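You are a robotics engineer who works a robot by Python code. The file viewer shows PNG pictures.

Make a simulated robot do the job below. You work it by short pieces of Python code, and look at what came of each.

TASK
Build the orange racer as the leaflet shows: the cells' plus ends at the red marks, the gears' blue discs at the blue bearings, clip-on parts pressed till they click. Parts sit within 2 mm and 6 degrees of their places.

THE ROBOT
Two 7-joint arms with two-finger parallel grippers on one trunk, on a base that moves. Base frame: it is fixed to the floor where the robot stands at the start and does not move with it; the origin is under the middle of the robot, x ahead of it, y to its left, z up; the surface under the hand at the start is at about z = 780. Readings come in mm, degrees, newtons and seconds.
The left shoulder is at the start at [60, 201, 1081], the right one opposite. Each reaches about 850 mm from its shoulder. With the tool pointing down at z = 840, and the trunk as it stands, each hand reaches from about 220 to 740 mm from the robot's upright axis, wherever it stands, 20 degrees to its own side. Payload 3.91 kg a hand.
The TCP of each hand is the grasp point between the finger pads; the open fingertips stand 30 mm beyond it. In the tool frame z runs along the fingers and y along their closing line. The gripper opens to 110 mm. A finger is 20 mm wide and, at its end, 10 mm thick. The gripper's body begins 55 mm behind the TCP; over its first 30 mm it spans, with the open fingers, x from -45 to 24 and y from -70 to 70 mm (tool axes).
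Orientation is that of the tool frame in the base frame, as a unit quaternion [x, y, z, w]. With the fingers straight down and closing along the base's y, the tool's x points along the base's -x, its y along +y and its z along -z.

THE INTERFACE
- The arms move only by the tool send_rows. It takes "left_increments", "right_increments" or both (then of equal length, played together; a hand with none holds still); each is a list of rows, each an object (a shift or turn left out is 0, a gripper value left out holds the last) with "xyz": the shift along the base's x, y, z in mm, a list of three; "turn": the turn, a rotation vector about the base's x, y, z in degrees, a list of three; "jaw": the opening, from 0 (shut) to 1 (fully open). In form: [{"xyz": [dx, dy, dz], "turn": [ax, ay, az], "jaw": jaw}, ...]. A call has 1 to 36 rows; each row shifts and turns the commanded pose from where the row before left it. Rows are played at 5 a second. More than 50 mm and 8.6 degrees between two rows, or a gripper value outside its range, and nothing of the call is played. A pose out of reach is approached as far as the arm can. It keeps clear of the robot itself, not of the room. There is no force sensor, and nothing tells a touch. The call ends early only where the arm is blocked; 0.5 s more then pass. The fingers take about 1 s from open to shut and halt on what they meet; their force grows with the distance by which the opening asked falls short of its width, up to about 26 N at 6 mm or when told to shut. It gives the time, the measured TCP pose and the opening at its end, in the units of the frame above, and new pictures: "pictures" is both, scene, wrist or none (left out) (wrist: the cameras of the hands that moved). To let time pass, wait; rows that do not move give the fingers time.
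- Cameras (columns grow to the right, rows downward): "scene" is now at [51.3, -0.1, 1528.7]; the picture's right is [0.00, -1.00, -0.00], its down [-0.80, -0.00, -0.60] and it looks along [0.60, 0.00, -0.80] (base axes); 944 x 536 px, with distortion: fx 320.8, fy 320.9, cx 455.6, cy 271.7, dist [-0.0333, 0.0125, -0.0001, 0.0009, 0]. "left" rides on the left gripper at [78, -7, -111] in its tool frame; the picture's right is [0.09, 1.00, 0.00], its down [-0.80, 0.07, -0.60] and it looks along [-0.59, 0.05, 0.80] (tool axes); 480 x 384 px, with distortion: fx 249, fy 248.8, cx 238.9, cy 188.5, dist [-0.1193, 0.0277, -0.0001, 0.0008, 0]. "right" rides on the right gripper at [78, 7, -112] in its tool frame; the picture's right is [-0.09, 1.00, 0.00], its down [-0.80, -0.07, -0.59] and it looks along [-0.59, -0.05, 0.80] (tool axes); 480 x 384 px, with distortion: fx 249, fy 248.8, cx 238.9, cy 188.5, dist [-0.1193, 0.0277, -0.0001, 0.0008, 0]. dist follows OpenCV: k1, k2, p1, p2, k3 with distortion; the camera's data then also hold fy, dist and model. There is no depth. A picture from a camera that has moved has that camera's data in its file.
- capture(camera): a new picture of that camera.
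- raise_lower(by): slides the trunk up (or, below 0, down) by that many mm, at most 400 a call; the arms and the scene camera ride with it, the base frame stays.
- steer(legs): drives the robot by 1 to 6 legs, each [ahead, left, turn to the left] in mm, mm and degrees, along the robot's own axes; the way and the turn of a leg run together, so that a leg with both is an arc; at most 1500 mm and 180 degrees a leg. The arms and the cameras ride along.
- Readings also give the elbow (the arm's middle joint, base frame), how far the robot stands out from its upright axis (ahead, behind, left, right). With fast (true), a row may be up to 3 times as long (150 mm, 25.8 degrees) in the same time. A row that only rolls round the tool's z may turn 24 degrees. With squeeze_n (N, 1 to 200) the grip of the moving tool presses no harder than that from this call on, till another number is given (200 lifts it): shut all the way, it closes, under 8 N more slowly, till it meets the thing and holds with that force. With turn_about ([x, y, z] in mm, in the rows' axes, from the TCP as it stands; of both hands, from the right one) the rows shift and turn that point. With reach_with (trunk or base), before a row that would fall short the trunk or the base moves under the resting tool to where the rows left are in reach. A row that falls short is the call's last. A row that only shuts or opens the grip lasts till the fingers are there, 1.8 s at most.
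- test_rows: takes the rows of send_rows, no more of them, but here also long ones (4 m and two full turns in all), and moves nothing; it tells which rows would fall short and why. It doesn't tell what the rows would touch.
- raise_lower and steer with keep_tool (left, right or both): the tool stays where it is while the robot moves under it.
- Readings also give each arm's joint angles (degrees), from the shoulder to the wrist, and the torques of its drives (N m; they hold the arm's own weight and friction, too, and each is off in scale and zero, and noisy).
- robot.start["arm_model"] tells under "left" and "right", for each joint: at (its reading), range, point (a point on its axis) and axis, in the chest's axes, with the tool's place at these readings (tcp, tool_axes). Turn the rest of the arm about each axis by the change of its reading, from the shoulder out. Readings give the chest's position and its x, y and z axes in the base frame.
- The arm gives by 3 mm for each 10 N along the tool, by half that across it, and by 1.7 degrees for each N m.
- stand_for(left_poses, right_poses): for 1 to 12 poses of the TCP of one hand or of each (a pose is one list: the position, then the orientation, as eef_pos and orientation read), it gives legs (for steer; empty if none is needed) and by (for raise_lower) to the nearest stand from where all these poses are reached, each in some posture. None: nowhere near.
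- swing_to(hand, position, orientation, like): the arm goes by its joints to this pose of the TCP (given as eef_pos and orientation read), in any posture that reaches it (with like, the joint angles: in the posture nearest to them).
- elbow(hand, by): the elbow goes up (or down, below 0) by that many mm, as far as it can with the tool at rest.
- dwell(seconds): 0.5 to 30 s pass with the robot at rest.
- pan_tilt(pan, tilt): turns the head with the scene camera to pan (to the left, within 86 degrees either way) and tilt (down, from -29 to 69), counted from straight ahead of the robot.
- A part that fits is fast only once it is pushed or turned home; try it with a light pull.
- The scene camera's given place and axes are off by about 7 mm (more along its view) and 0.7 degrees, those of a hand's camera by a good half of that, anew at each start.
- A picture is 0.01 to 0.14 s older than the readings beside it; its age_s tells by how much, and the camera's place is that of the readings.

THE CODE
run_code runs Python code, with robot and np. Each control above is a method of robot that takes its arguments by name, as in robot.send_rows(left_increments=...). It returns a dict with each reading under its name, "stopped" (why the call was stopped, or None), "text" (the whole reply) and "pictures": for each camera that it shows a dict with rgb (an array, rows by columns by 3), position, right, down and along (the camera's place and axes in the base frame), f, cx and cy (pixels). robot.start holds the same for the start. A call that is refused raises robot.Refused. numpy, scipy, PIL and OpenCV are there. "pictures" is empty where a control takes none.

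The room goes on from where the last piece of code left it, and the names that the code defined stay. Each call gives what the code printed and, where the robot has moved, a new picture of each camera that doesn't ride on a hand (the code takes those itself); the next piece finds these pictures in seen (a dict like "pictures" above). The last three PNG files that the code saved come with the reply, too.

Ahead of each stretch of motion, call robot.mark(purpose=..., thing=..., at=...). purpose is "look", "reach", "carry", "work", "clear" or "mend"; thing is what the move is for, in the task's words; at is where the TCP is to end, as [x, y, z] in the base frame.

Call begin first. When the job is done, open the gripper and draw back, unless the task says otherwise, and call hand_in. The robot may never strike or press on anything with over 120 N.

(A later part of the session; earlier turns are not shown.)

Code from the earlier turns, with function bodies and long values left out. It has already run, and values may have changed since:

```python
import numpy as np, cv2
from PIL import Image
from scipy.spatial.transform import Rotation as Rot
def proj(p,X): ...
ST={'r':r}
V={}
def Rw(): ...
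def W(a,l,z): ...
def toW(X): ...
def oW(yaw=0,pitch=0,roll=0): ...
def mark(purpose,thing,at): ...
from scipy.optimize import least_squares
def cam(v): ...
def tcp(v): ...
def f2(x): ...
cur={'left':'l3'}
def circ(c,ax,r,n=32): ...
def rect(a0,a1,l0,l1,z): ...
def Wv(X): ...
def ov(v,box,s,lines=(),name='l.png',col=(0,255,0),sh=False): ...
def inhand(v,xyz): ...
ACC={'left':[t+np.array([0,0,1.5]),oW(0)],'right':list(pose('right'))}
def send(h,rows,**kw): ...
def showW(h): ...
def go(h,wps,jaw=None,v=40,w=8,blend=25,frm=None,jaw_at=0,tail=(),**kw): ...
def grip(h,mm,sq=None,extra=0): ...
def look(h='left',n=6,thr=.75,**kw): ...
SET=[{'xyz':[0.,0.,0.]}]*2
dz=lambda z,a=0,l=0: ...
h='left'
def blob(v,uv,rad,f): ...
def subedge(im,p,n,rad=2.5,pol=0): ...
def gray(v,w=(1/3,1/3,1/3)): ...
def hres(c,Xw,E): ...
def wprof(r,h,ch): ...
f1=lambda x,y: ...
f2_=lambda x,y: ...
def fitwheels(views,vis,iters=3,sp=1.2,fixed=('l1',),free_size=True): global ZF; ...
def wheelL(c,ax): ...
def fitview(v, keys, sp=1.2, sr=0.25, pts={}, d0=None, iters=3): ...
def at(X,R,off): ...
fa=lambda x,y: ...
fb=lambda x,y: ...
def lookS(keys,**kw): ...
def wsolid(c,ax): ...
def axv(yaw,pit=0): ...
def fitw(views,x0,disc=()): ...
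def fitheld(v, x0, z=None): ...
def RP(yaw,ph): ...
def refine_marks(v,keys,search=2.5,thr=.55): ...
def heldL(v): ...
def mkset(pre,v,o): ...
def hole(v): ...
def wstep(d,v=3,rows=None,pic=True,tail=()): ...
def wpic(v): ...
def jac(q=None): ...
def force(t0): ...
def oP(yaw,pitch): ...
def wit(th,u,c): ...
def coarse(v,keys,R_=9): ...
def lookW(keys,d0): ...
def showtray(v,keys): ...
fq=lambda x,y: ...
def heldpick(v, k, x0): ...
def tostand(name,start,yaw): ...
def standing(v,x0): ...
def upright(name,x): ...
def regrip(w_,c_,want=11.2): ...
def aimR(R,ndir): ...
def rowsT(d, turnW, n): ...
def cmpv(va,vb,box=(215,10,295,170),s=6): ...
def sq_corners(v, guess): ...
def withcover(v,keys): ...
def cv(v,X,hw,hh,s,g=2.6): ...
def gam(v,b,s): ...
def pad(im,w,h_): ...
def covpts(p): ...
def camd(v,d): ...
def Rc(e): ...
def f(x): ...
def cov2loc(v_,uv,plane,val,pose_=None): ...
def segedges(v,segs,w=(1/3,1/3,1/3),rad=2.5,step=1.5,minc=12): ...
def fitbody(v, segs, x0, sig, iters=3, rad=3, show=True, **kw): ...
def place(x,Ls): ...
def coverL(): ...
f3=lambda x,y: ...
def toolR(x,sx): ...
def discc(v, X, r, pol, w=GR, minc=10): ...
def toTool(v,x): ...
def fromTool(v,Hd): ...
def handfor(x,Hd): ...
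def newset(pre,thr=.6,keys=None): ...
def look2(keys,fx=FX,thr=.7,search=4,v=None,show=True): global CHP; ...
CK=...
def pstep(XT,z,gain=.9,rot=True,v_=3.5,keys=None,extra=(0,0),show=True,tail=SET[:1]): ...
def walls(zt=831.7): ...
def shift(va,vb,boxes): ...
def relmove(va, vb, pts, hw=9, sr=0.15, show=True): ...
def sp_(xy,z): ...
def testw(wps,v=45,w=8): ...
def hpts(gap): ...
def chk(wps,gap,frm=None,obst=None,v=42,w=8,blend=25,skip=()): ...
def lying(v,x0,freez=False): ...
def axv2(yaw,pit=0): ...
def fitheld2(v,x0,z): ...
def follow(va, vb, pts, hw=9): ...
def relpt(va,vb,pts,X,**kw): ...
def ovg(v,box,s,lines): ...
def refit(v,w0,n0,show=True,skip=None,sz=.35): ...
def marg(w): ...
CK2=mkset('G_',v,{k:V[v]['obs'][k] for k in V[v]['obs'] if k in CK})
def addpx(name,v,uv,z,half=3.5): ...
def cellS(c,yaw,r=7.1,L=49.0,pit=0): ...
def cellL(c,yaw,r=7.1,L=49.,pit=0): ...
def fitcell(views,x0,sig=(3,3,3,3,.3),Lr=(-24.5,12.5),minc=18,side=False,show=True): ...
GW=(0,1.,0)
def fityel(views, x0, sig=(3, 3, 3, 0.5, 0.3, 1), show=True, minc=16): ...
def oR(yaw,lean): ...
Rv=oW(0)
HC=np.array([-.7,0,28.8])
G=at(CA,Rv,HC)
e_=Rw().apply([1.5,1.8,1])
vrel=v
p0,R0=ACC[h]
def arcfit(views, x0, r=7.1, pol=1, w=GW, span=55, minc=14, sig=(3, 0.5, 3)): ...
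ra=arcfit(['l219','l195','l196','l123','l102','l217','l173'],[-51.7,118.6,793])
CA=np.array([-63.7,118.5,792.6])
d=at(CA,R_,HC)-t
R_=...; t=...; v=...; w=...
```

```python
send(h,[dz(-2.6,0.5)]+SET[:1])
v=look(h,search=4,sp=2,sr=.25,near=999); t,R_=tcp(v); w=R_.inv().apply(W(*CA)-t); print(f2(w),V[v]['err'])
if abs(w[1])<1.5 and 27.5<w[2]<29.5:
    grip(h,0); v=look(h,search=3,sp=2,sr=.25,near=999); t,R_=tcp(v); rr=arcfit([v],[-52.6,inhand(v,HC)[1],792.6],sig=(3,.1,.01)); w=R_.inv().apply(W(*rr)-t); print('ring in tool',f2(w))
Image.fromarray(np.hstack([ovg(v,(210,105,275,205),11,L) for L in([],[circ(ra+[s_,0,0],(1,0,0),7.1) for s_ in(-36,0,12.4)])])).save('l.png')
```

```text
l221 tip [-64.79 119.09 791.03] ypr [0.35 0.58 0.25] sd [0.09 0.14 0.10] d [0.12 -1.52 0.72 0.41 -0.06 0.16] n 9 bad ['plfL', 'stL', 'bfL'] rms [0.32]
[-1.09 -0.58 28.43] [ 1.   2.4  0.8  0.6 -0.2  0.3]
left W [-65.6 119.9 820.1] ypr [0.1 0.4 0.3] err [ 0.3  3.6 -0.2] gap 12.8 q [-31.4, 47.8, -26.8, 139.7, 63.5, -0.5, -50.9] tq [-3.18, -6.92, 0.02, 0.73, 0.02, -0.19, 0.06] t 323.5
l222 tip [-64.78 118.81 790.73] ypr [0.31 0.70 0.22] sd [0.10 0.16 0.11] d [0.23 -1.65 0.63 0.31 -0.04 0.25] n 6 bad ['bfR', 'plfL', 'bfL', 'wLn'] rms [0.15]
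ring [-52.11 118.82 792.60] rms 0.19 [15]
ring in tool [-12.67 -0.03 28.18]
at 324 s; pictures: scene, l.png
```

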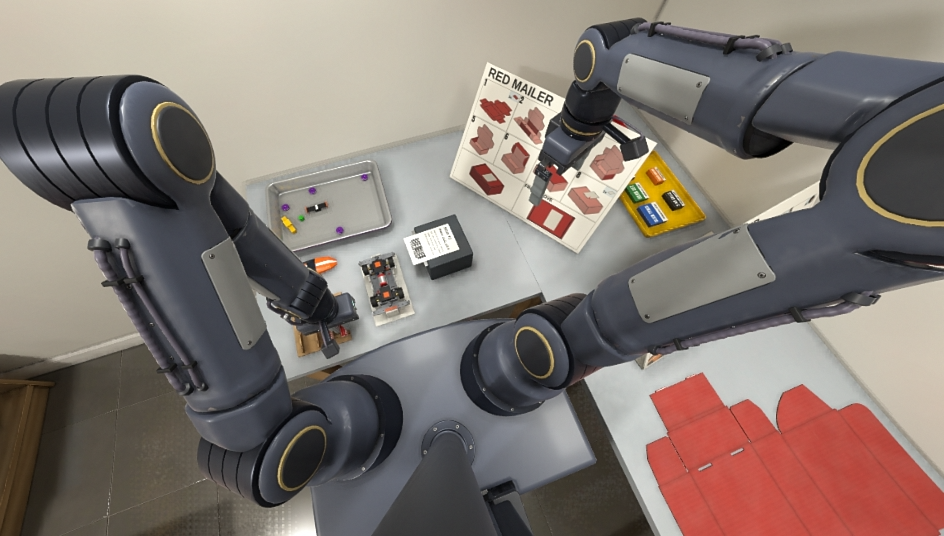

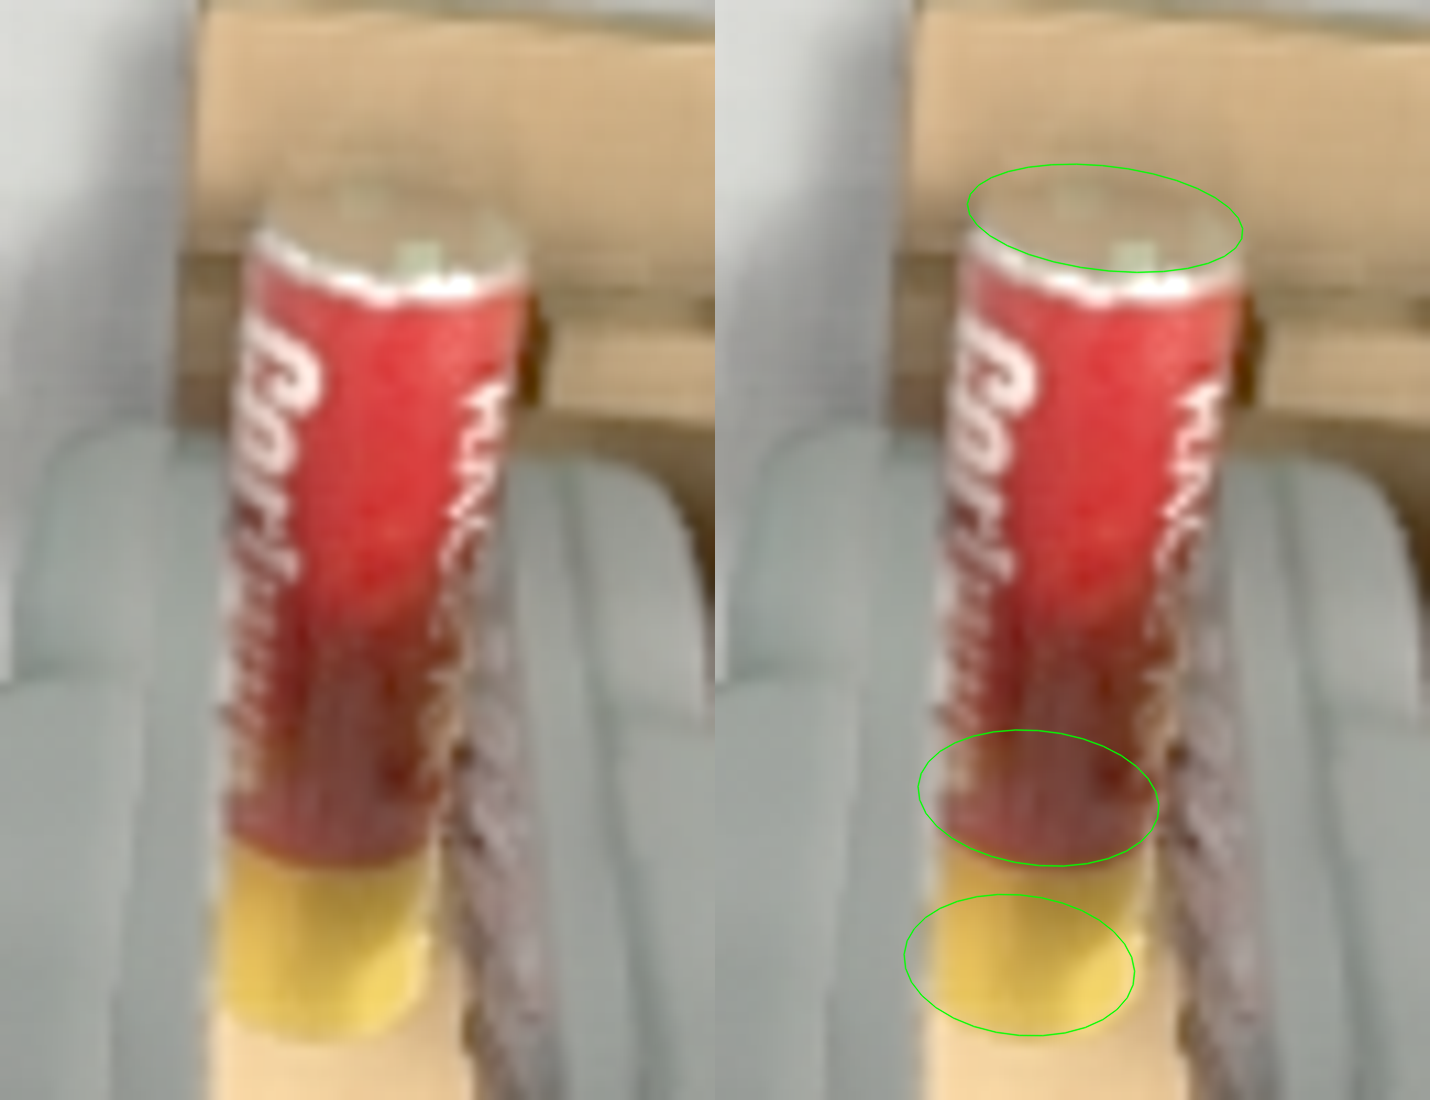

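```python
HD=(np.array([-1.5,0,28.2]),Rot.from_euler('ZYX',[180,0,180],degrees=True))
def cellpose(v):
    y=fromTool(v,HD); return y
RB=oR(0,-30); XC=np.array([0,-19.2,835.6]); GB=at(XC,RB,HD[0]); XT=np.r_[XC,(Rw().inv()*RB*HD[1]).as_euler('ZYX',degrees=True)]; print(XT)
p0,R0=ACC[h]; e_=Rw().apply([1.5,1.5,1])
wps=[(p0+[0,0,55],R0),(at((-25,45,876),oR(0,-12),HD[0]),oR(0,-12)),(at((0,-26,866),RB,HD[0])-e_,RB),(at((0,-24,848),RB,HD[0])-e_,RB)]
print(chk(wps,13,v=34,blend=18))
mark('carry','first cell into the bay, plus end at the red mark',GB)
go(h,wps,v=34,w=7.5,blend=18,tail=SET)
v=look2(CK+CK2[5:],search=5); y=fromTool(v,HD); print(f2(y))
ov(v,(110,0,370,235),5,cellL(y[:3]-[.6,0,0],y[3],L=48.4)+[(L,(255,0,0)) for L in [rect(-26.5,26.5,-24.7,-10,831),rect(-28,28,-26,-24.7,827)]+place([39.9,0,840,0,0,0],coverL()[:2])],'l.png');
```

```text
[  0.  -19.2 835.6   0.    0.   30. ]
{'mid': (-0.1, 'f'), 'table': (16.0, 'f'), 'cells': (-4.0, 'f'), 'board': (11.0, 'f'), 'holders': (-4.0, 'f'), 'wheelsF': (16.6, 'f'), 'wheelsR': (21.3, 'f'), 'label': (18.5, 'f2')}
left W [ -2.3 -39.1 871.4] ypr [ 0.2 30.4  0.4] err [ 0.7  0.5 -0. ] gap 12.8 q [-88.5, 88.4, -62.4, 101.2, 37.0, 63.1, 15.2] tq [-1.87, -10.46, -4.0, -1.79, -0.4, 0.1, 0.03] t 325.9
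l223 n 13 4 bad ['oL0', 'G_7', 'plfL'] d [-0.85 0.49 -0.97 0.13 -0.13 -0.07] chassis [-0.22 -0.07 0.15] err [-0.30 0.66 -0.99] sdz 0.38
[-1.47 -24.54 846.16 -0.21 -0.40 30.55]
at 326 s; pictures: scene, l.png
```

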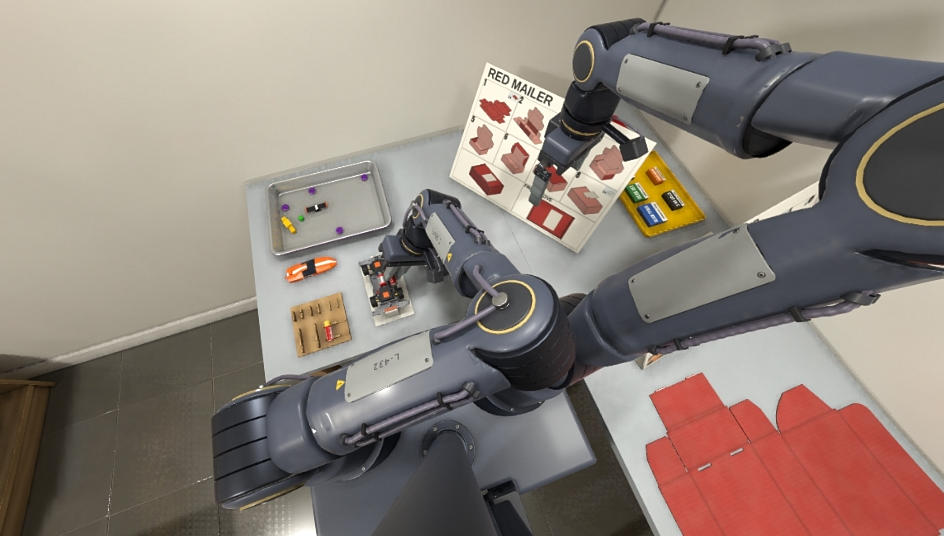

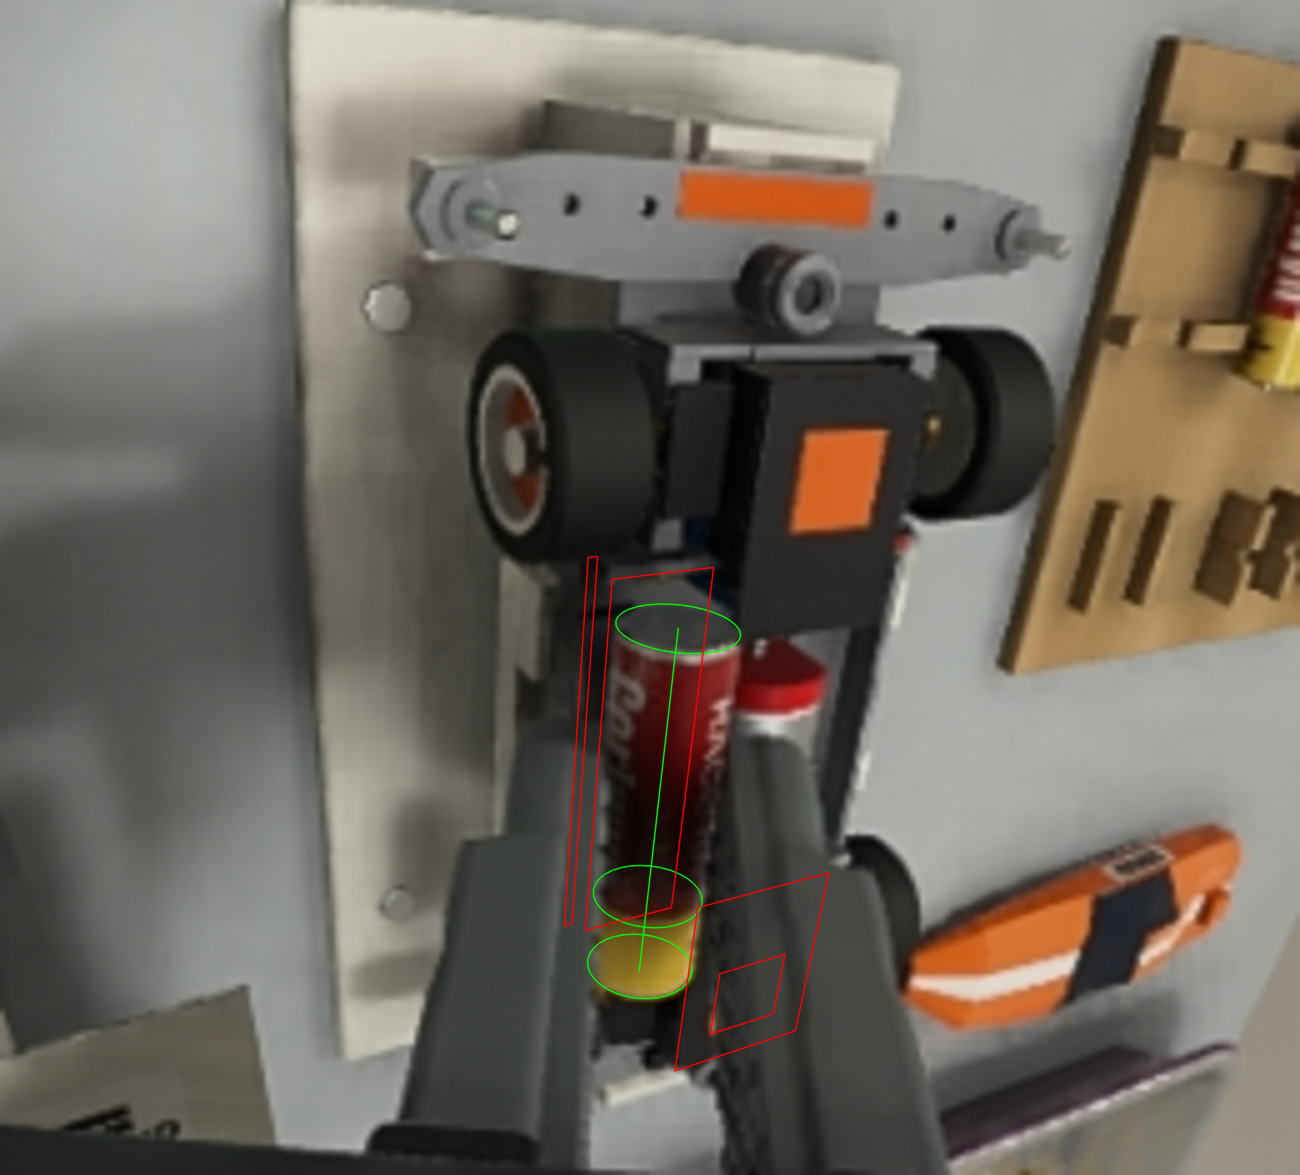

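```python
CK3=mkset('H_',v,{k:u for k,u in V[v]['obs'].items() if k in CK+CK2})
def lstep(X,keys,gain=(.9,.9,1),v_=3.5,tail=SET[:1],Rt=None):
    x=fromTool(cur[h],HD); d=(np.array(X)-x[:3])*gain; n=max(1,int(np.ceil(np.linalg.norm(d)/v_)))
    dR=Rot.identity() if Rt is None else Rt*tcp(cur[h])[1].inv(); off=ACC[h][1].apply(HD[0]); ex=off-dR.apply(off)
    wz=np.linspace(1.3,.7,n); wz/=wz.sum(); n1=(n+1)//2
    rows=[{'xyz':[float(a) for a in Rw().apply([d[0]*(i<n1)/n1,d[1]*wz[i],d[2]*wz[i]])+ex*(i<n1)/n1],'turn':[float(a) for a in dR.as_rotvec(degrees=True)*(i<n1)/n1]} for i in range(n)]
    send(h,rows+list(tail)); v=look2(keys); y=fromTool(v,HD)
    print('cmd',f2(d),'got',f2(y[:3]-x[:3]),'now',f2(y),'gap',V[v]['gap'],'tq',ST['r'][h+'_joint torques']); return y
y=lstep((0,-20.8,839.3),CK3,Rt=RB); v=cur[h]
ov(v,(190,90,290,215),10,cellL(y[:3]-[.6,0,0],y[3],L=48.4)[:1]+[(L,(255,0,0)) for L in [rect(-26.5,26.5,-24.7,-10,831)]],'l.png');
```

```text
l224 n 11 4 bad [] d [-1.08 -1.09 -1.71 0.04 -0.04 0.01] chassis [-0.27 0.17 0.22] err [-0.25 1.87 -0.02] sdz 0.34
cmd [1.32 3.37 -6.86] got [1.52 4.30 -5.91] now [0.06 -20.24 840.25 -0.25 -0.17 29.92] gap 12.8 tq [-2.19, -10.4, -3.82, -1.19, -0.34, -0.02, 0.03]
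at 327 s; pictures: scene, l.png
```

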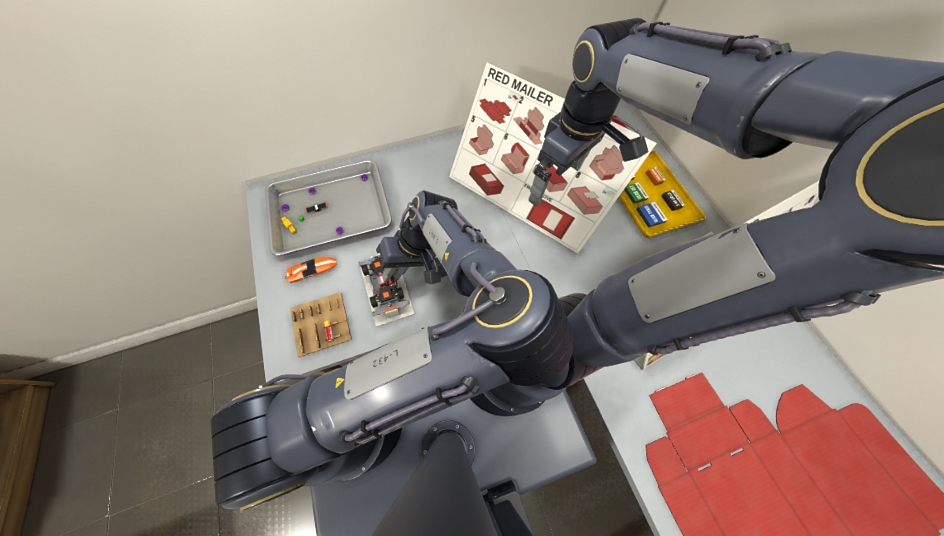

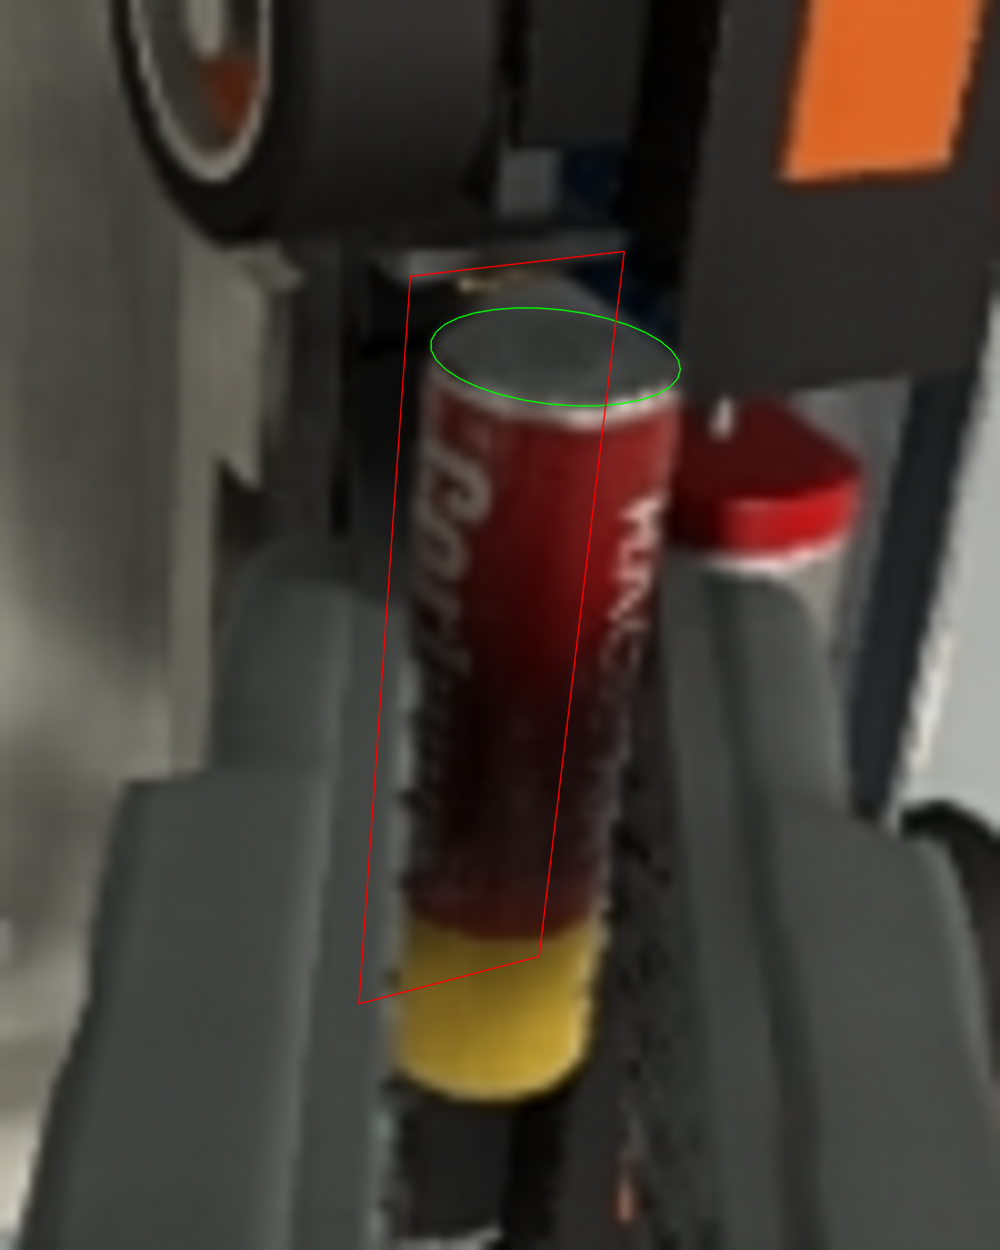

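```python
TQ0=list(ST['r']['left_joint torques'])
y=lstep((0,-19.4,835.7),CK3,v_=2.5); print(f2(force(TQ0)), 'finger margin',.5*abs(y[1])+.866*y[2]-3.3-729.2)
```

```text
l225 n 11 5 bad [] d [-0.89 -0.84 -1.10 -0.00 -0.03 -0.09] chassis [-0.31 0.04 0.20] err [0.02 1.67 -0.35] sdz 0.32
cmd [-0.05 0.76 -4.55] got [0.30 0.66 -4.90] now [0.35 -19.58 835.36 -0.33 -0.18 29.88] gap 12.8 tq [-2.22, -10.68, -3.78, -1.14, -0.34, 0.0, 0.01]
[-0.16 -0.18 0.39] finger margin 0.7083048452457206
at 328 s; pictures: scene
```

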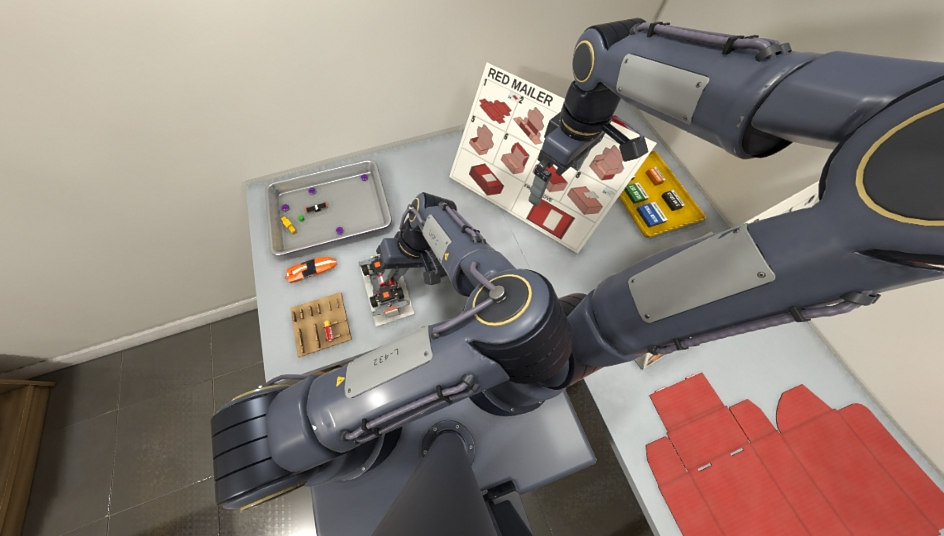

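```python
grip(h,18.5,extra=1); v=look2(CK3)
S_=np.array([0,-17.5,827.])
Image.fromarray(np.hstack([ovg(v,(205,95,285,215),8,L) for L in([],cellL(S_-[.6,0,0],0,L=48.4))])).save('l.png')
```

```text
left W [ -1.  -33.1 861.4] ypr [ 0.  30.   0.1] err [0.5 2.2 1.2] gap 18.9 q [-87.3, 88.9, -61.4, 101.6, 37.6, 61.3, 14.6] tq [-2.23, -10.65, -3.8, -1.41, -0.36, 0.08, 0.02] t 328.5
l226 n 11 5 bad ['plfL'] d [-0.90 -0.87 -1.19 -0.01 -0.01 -0.09] chassis [-0.32 0.09 0.18] err [-0.10 1.07 0.05] sdz 0.32
at 329 s; pictures: scene, l.png
```

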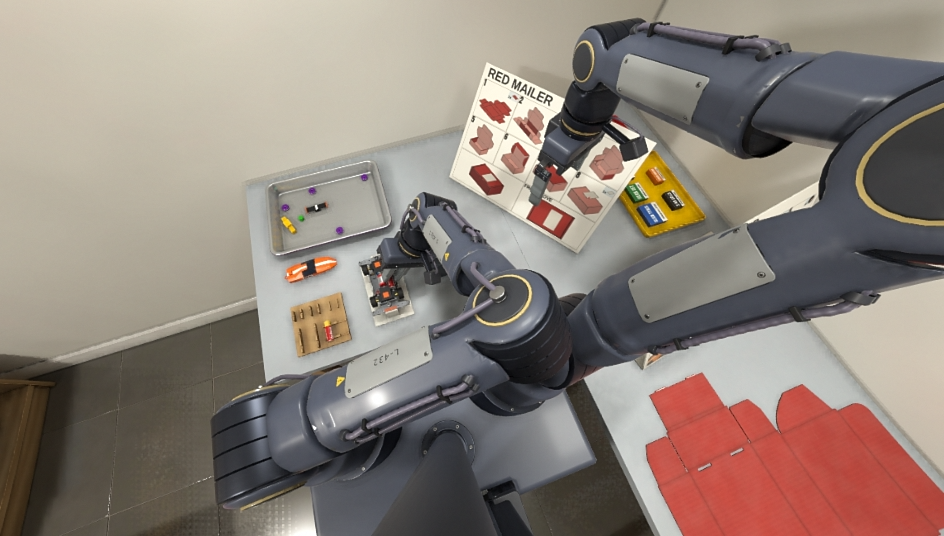

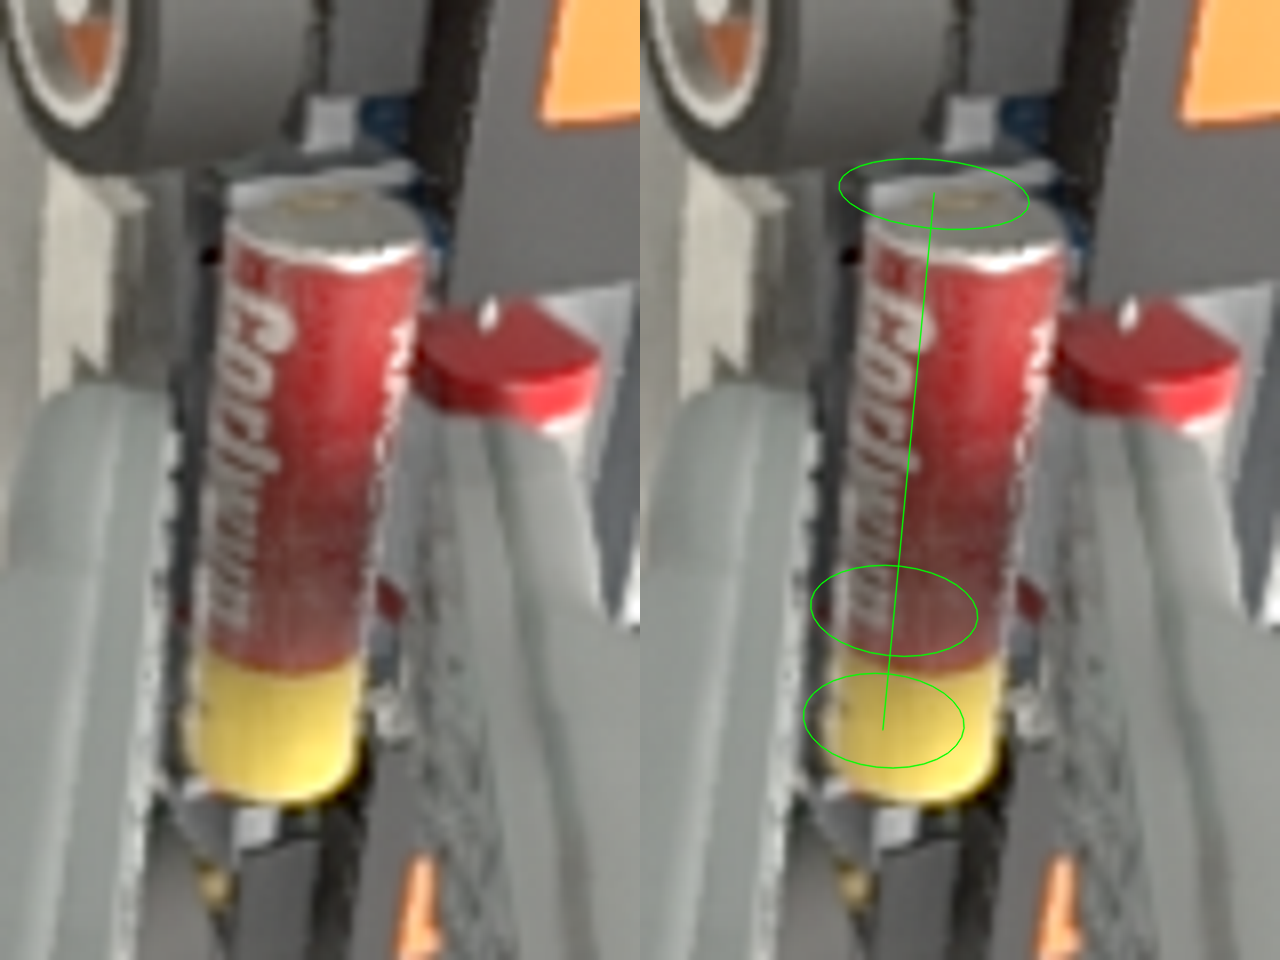

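```python
HD=(np.array([-.7,0,38.5]),HD[1]); y=fromTool(cur[h],HD); print(f2(y))
d=np.array([0,-17.5,832.])+np.array([0,-1.2,2.2])-y[:3]
mark('work','first cell: press it home',at((0,-17.5,826),RB,HD[0]))
send(h,[dz(d[2]*.6,d[0]*.6,d[1]*.6),dz(d[2]*.4,d[0]*.4,d[1]*.4),{'jaw':0.}]); showW(h)
v=look2(CK3); print(f2(fromTool(v,HD))); TQ0=list(ST['r']['left_joint torques']); va=v
y=lstep((0,-17.8,827.5),CK3,v_=2.4); print(f2(force(TQ0))); v=cur[h]
Image.fromarray(np.hstack([ovg(k,(205,85,285,205),8,cellL(S_-[.6,0,0],0,L=48.4)[:1]) for k in(va,v)])).save('l.png')
```

```text
[-0.51 -15.04 826.86 -0.30 -0.15 29.97]
left W [  0.6 -37.4 868.6] ypr [ 0.  29.7  0.1] err [1.6 1.6 1.1] gap 0.1 q [-87.5, 88.6, -62.4, 101.0, 37.8, 62.6, 14.0] tq [-2.28, -10.47, -4.11, -1.38, -0.38, 0.04, 0.03] t 330.0
l227 n 11 4 bad ['plfL'] d [-0.49 0.26 -0.65 0.06 0.07 -0.09] chassis [-0.33 0.22 0.10] err [1.10 1.64 0.45] sdz 0.36
[1.11 -18.37 834.53 -0.21 0.03 29.78]
l228 n 11 4 bad [] d [-0.77 -0.29 -1.65 -0.03 0.05 -0.01] chassis [-0.35 0.35 0.17] err [0.58 0.66 2.29] sdz 0.34
cmd [-1.00 0.51 -7.03] got [-1.41 -0.70 -5.25] now [-0.30 -19.07 829.28 -0.34 -0.12 29.60] gap 0.1 tq [-1.6, -9.91, -2.8, 0.42, -0.24, 0.38, 0.03]
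[-1.88 1.83 -3.30]
at 331 s; pictures: scene, l.png
```

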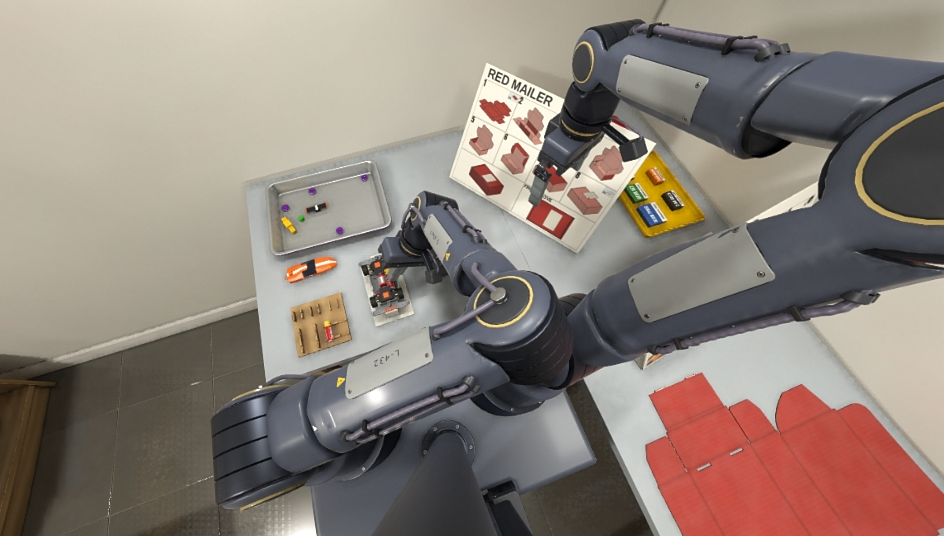

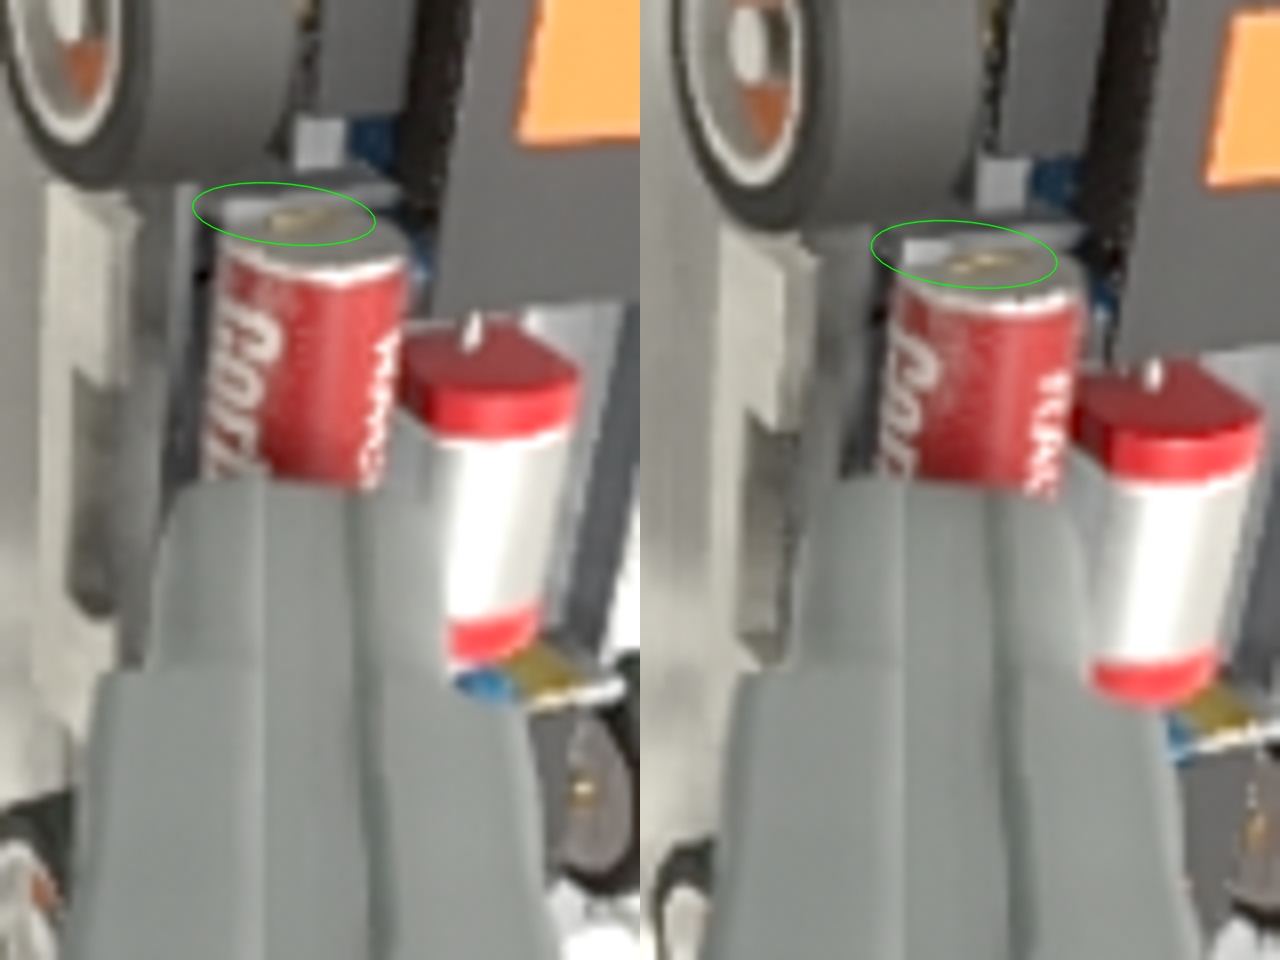

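```python
va=cur[h]; send(h,[dz(-1.9,0,.6),dz(-1.6,0,.5)]+SET[:1]); v=look2(CK3); y=fromTool(v,HD); print(f2(y),f2(force(TQ0)),'z at 17.5:',(.5*abs(y[1])+.866*y[2]-8.75)/.866)
Image.fromarray(np.hstack([ovg(k,(205,85,285,205),8,cellL(S_-[.6,0,0],0,L=48.4)[:1]) for k in(va,v)])).save('l.png')
```

```text
l229 n 11 5 bad [] d [-0.54 -1.09 -0.73 -0.11 0.15 -0.12] chassis [-0.34 0.42 0.02] err [0.73 0.46 1.50] sdz 0.32
[-0.22 -18.25 824.99 -0.16 0.05 29.60] [0.98 1.79 -4.83] z at 17.5: 825.4259328402968
at 332 s; pictures: scene, l.png
```

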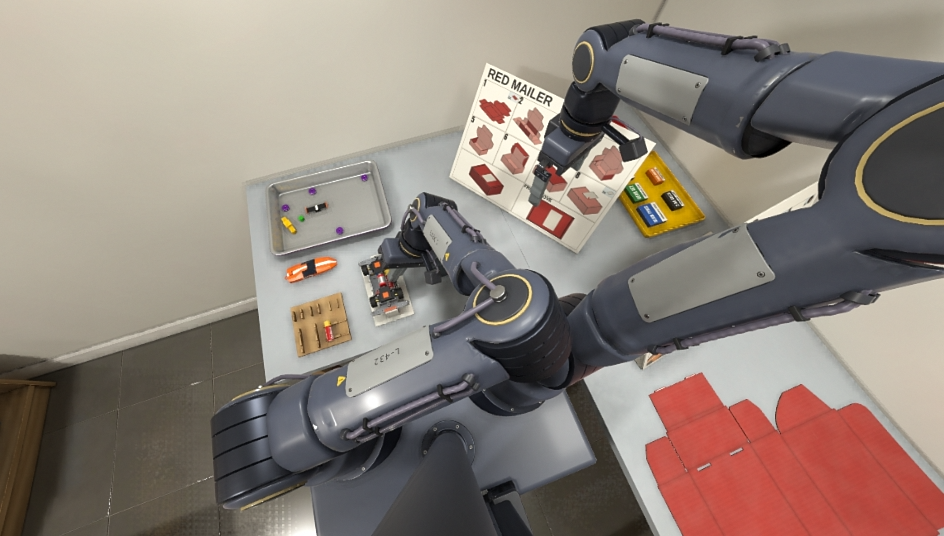

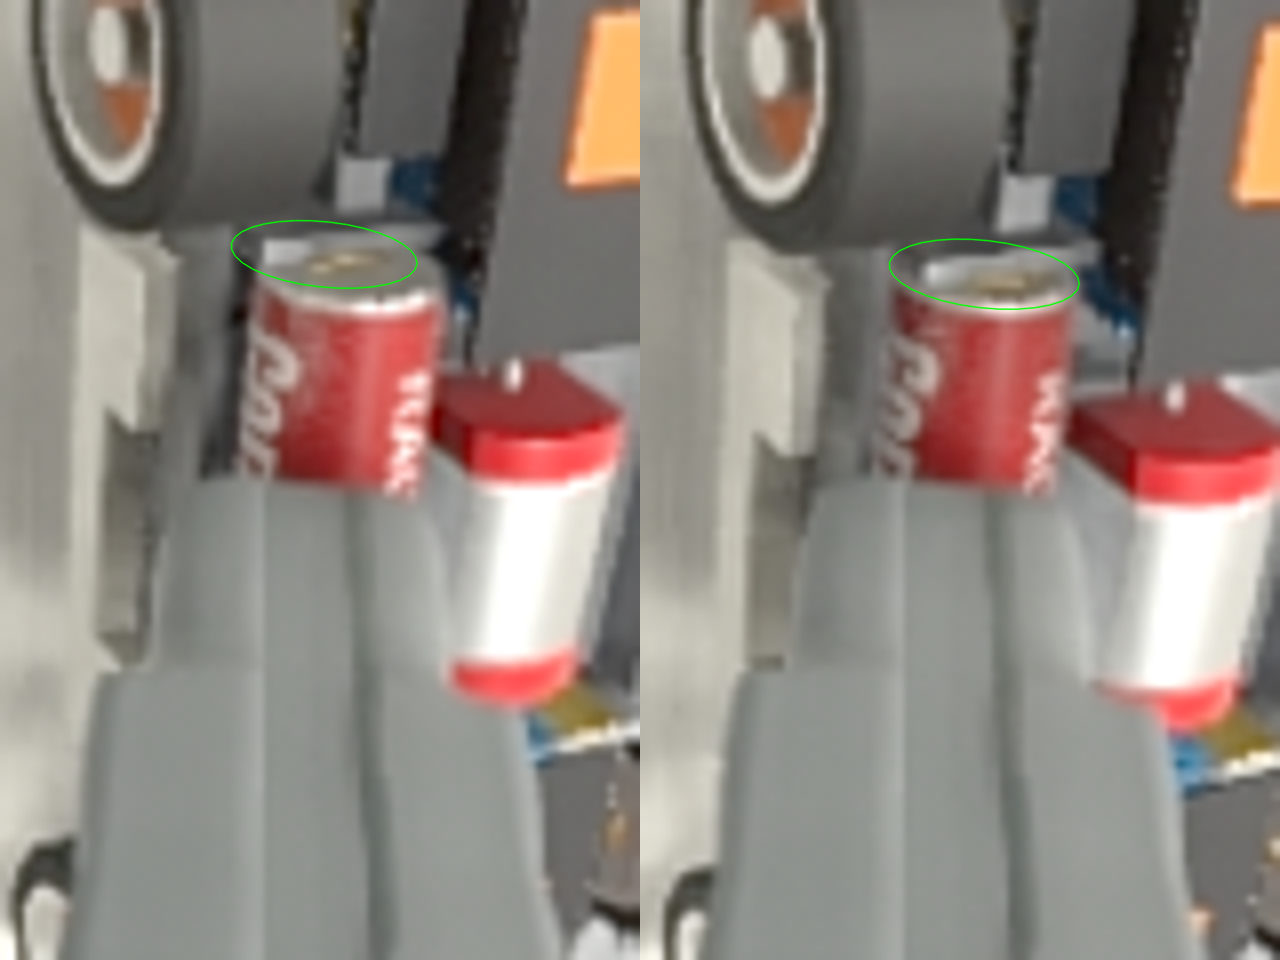

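```python
va=cur[h]; send(h,[dz(-2.0,0,.6)]+SET[:1]); v=look2(CK3); y=fromTool(v,HD); print(f2(y),f2(force(TQ0)),'z at 17.5:',(.5*abs(y[1])+.866*y[2]-8.75)/.866); vb=v
mark('clear','first cell',ACC[h][0]+Rw().apply([0,-7,14]))
send(h,[dz(6,0,-2.5),dz(8,0,-4)]+SET[:1]); v=look2(CK3)
Image.fromarray(np.hstack([ovg(k,(210,85,270,175),8,cellL(S_-[.6,0,0],0,L=48.4)[:1]) for k in(va,vb,v)])).save('l.png')
```

```text
l230 n 11 5 bad [] d [-0.57 -1.10 -0.66 -0.02 0.12 -0.13] chassis [-0.36 0.44 0.02] err [0.70 -0.16 3.47] sdz 0.32
[-0.22 -18.23 824.99 -0.16 0.04 29.68] [1.80 3.11 -8.12] z at 17.5: 825.4137634003418
l231 n 11 5 bad ['sfR'] d [-0.69 -1.25 0.38 0.11 -0.04 -0.12] chassis [-0.33 0.57 0.03] err [2.89 2.39 -0.09] sdz 0.36
at 333 s; pictures: scene, l.png
```

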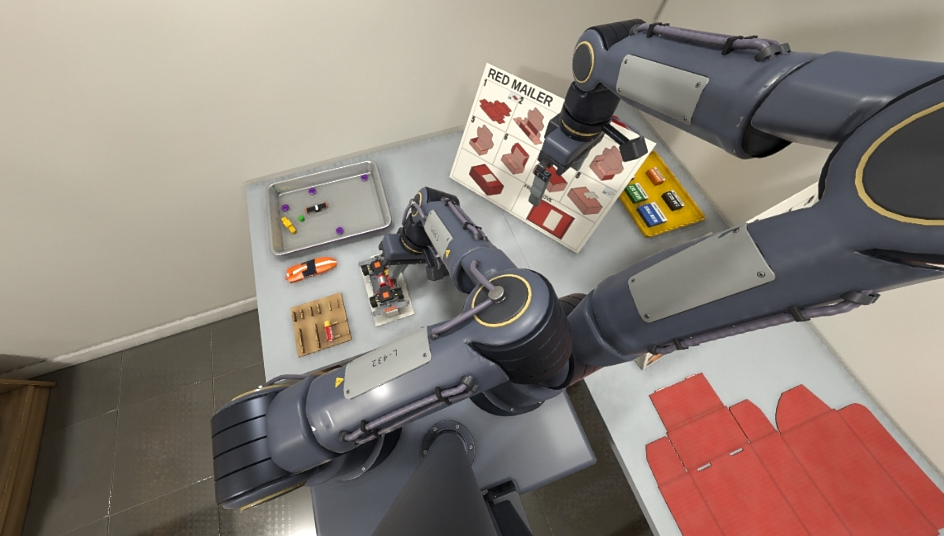

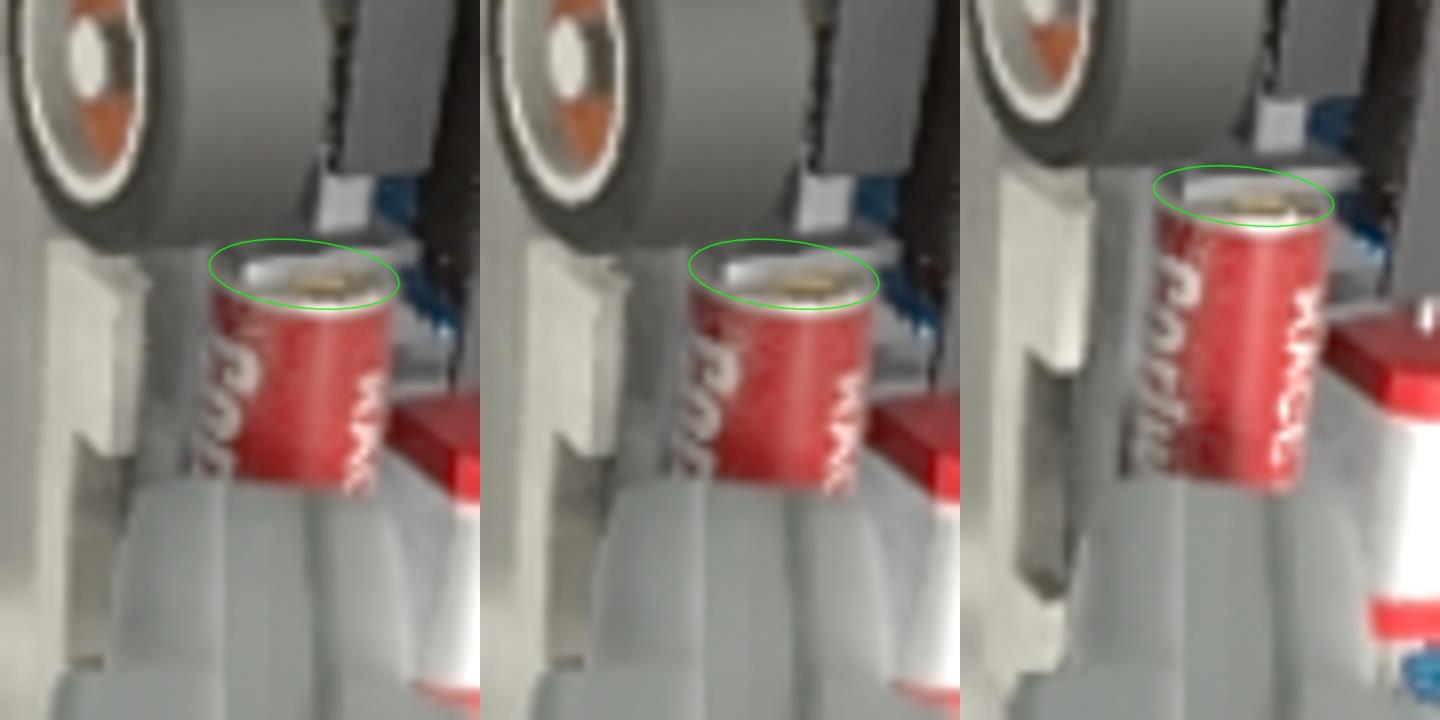

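```python
CB=np.array([-63.7,150.6,792.6]); Rv=oW(0); HC=np.array([-.7,0,28.3]); G=at(CB,Rv,HC); e_=Rw().apply([1.5,2.2,0])
mark('reach','second cell',G); p0,R0=ACC[h]
wps=[(p0+Rw().apply([0,-3,20]),R0),(W(-30,70,898),oR(0,-8)),(G-e_+[0,0,36],Rv),(G-e_+[0,0,13],Rv)]
print(chk(wps,21,v=38,blend=16))
go(h,wps,jaw=21,jaw_at=1,v=38,blend=16,tail=SET)
v=look(h,search=5,sp=2,sr=.25,near=999); t,R_=tcp(v); print(f2(R_.inv().apply(W(*CB)-t)))
rb=arcfit([v],[-52.6,150.6,792.6],sig=(3,1,.01))
Image.fromarray(np.hstack([ovg(v,(210,95,275,205),11,L) for L in([],[circ(np.array([-52.6,150.6,792.6])+[s_,0,0],(1,0,0),7.1) for s_ in(-36,0,12.4)])])).save('l.png')
```

```text
{'label': (12.8, 'f2'), 'mid': (6.1, 'f'), 'wheelsR': (20.7, 'f'), 'table': (24.4, 'f'), 'wheelsF': (17.1, 'f'), 'cells': (4.4, 'f'), 'holders': (4.4, 'f'), 'board': (19.4, 'f')}
left W [-64.1 150.4 836.3] ypr [0.1 0.2 0.4] err [1.8 2.  2.4] gap 21.3 q [-34.2, 45.0, -37.8, 141.2, 71.4, 5.8, -65.8] tq [-2.97, -6.72, -0.43, 0.42, -0.06, -0.1, 0.08] t 335.6
l232 tip [-64.18 149.52 805.43] ypr [0.07 0.50 0.57] sd [0.09 0.19 0.14] d [-0.72 -0.95 -0.88 0.25 -0.23 0.02] n 8 bad ['plfL', 'wR2'] rms [0.28]
[-0.36 0.96 42.84]
ring [-52.32 150.23 792.60] rms 0.18 [15]
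at 336 s; pictures: scene, l.png
```

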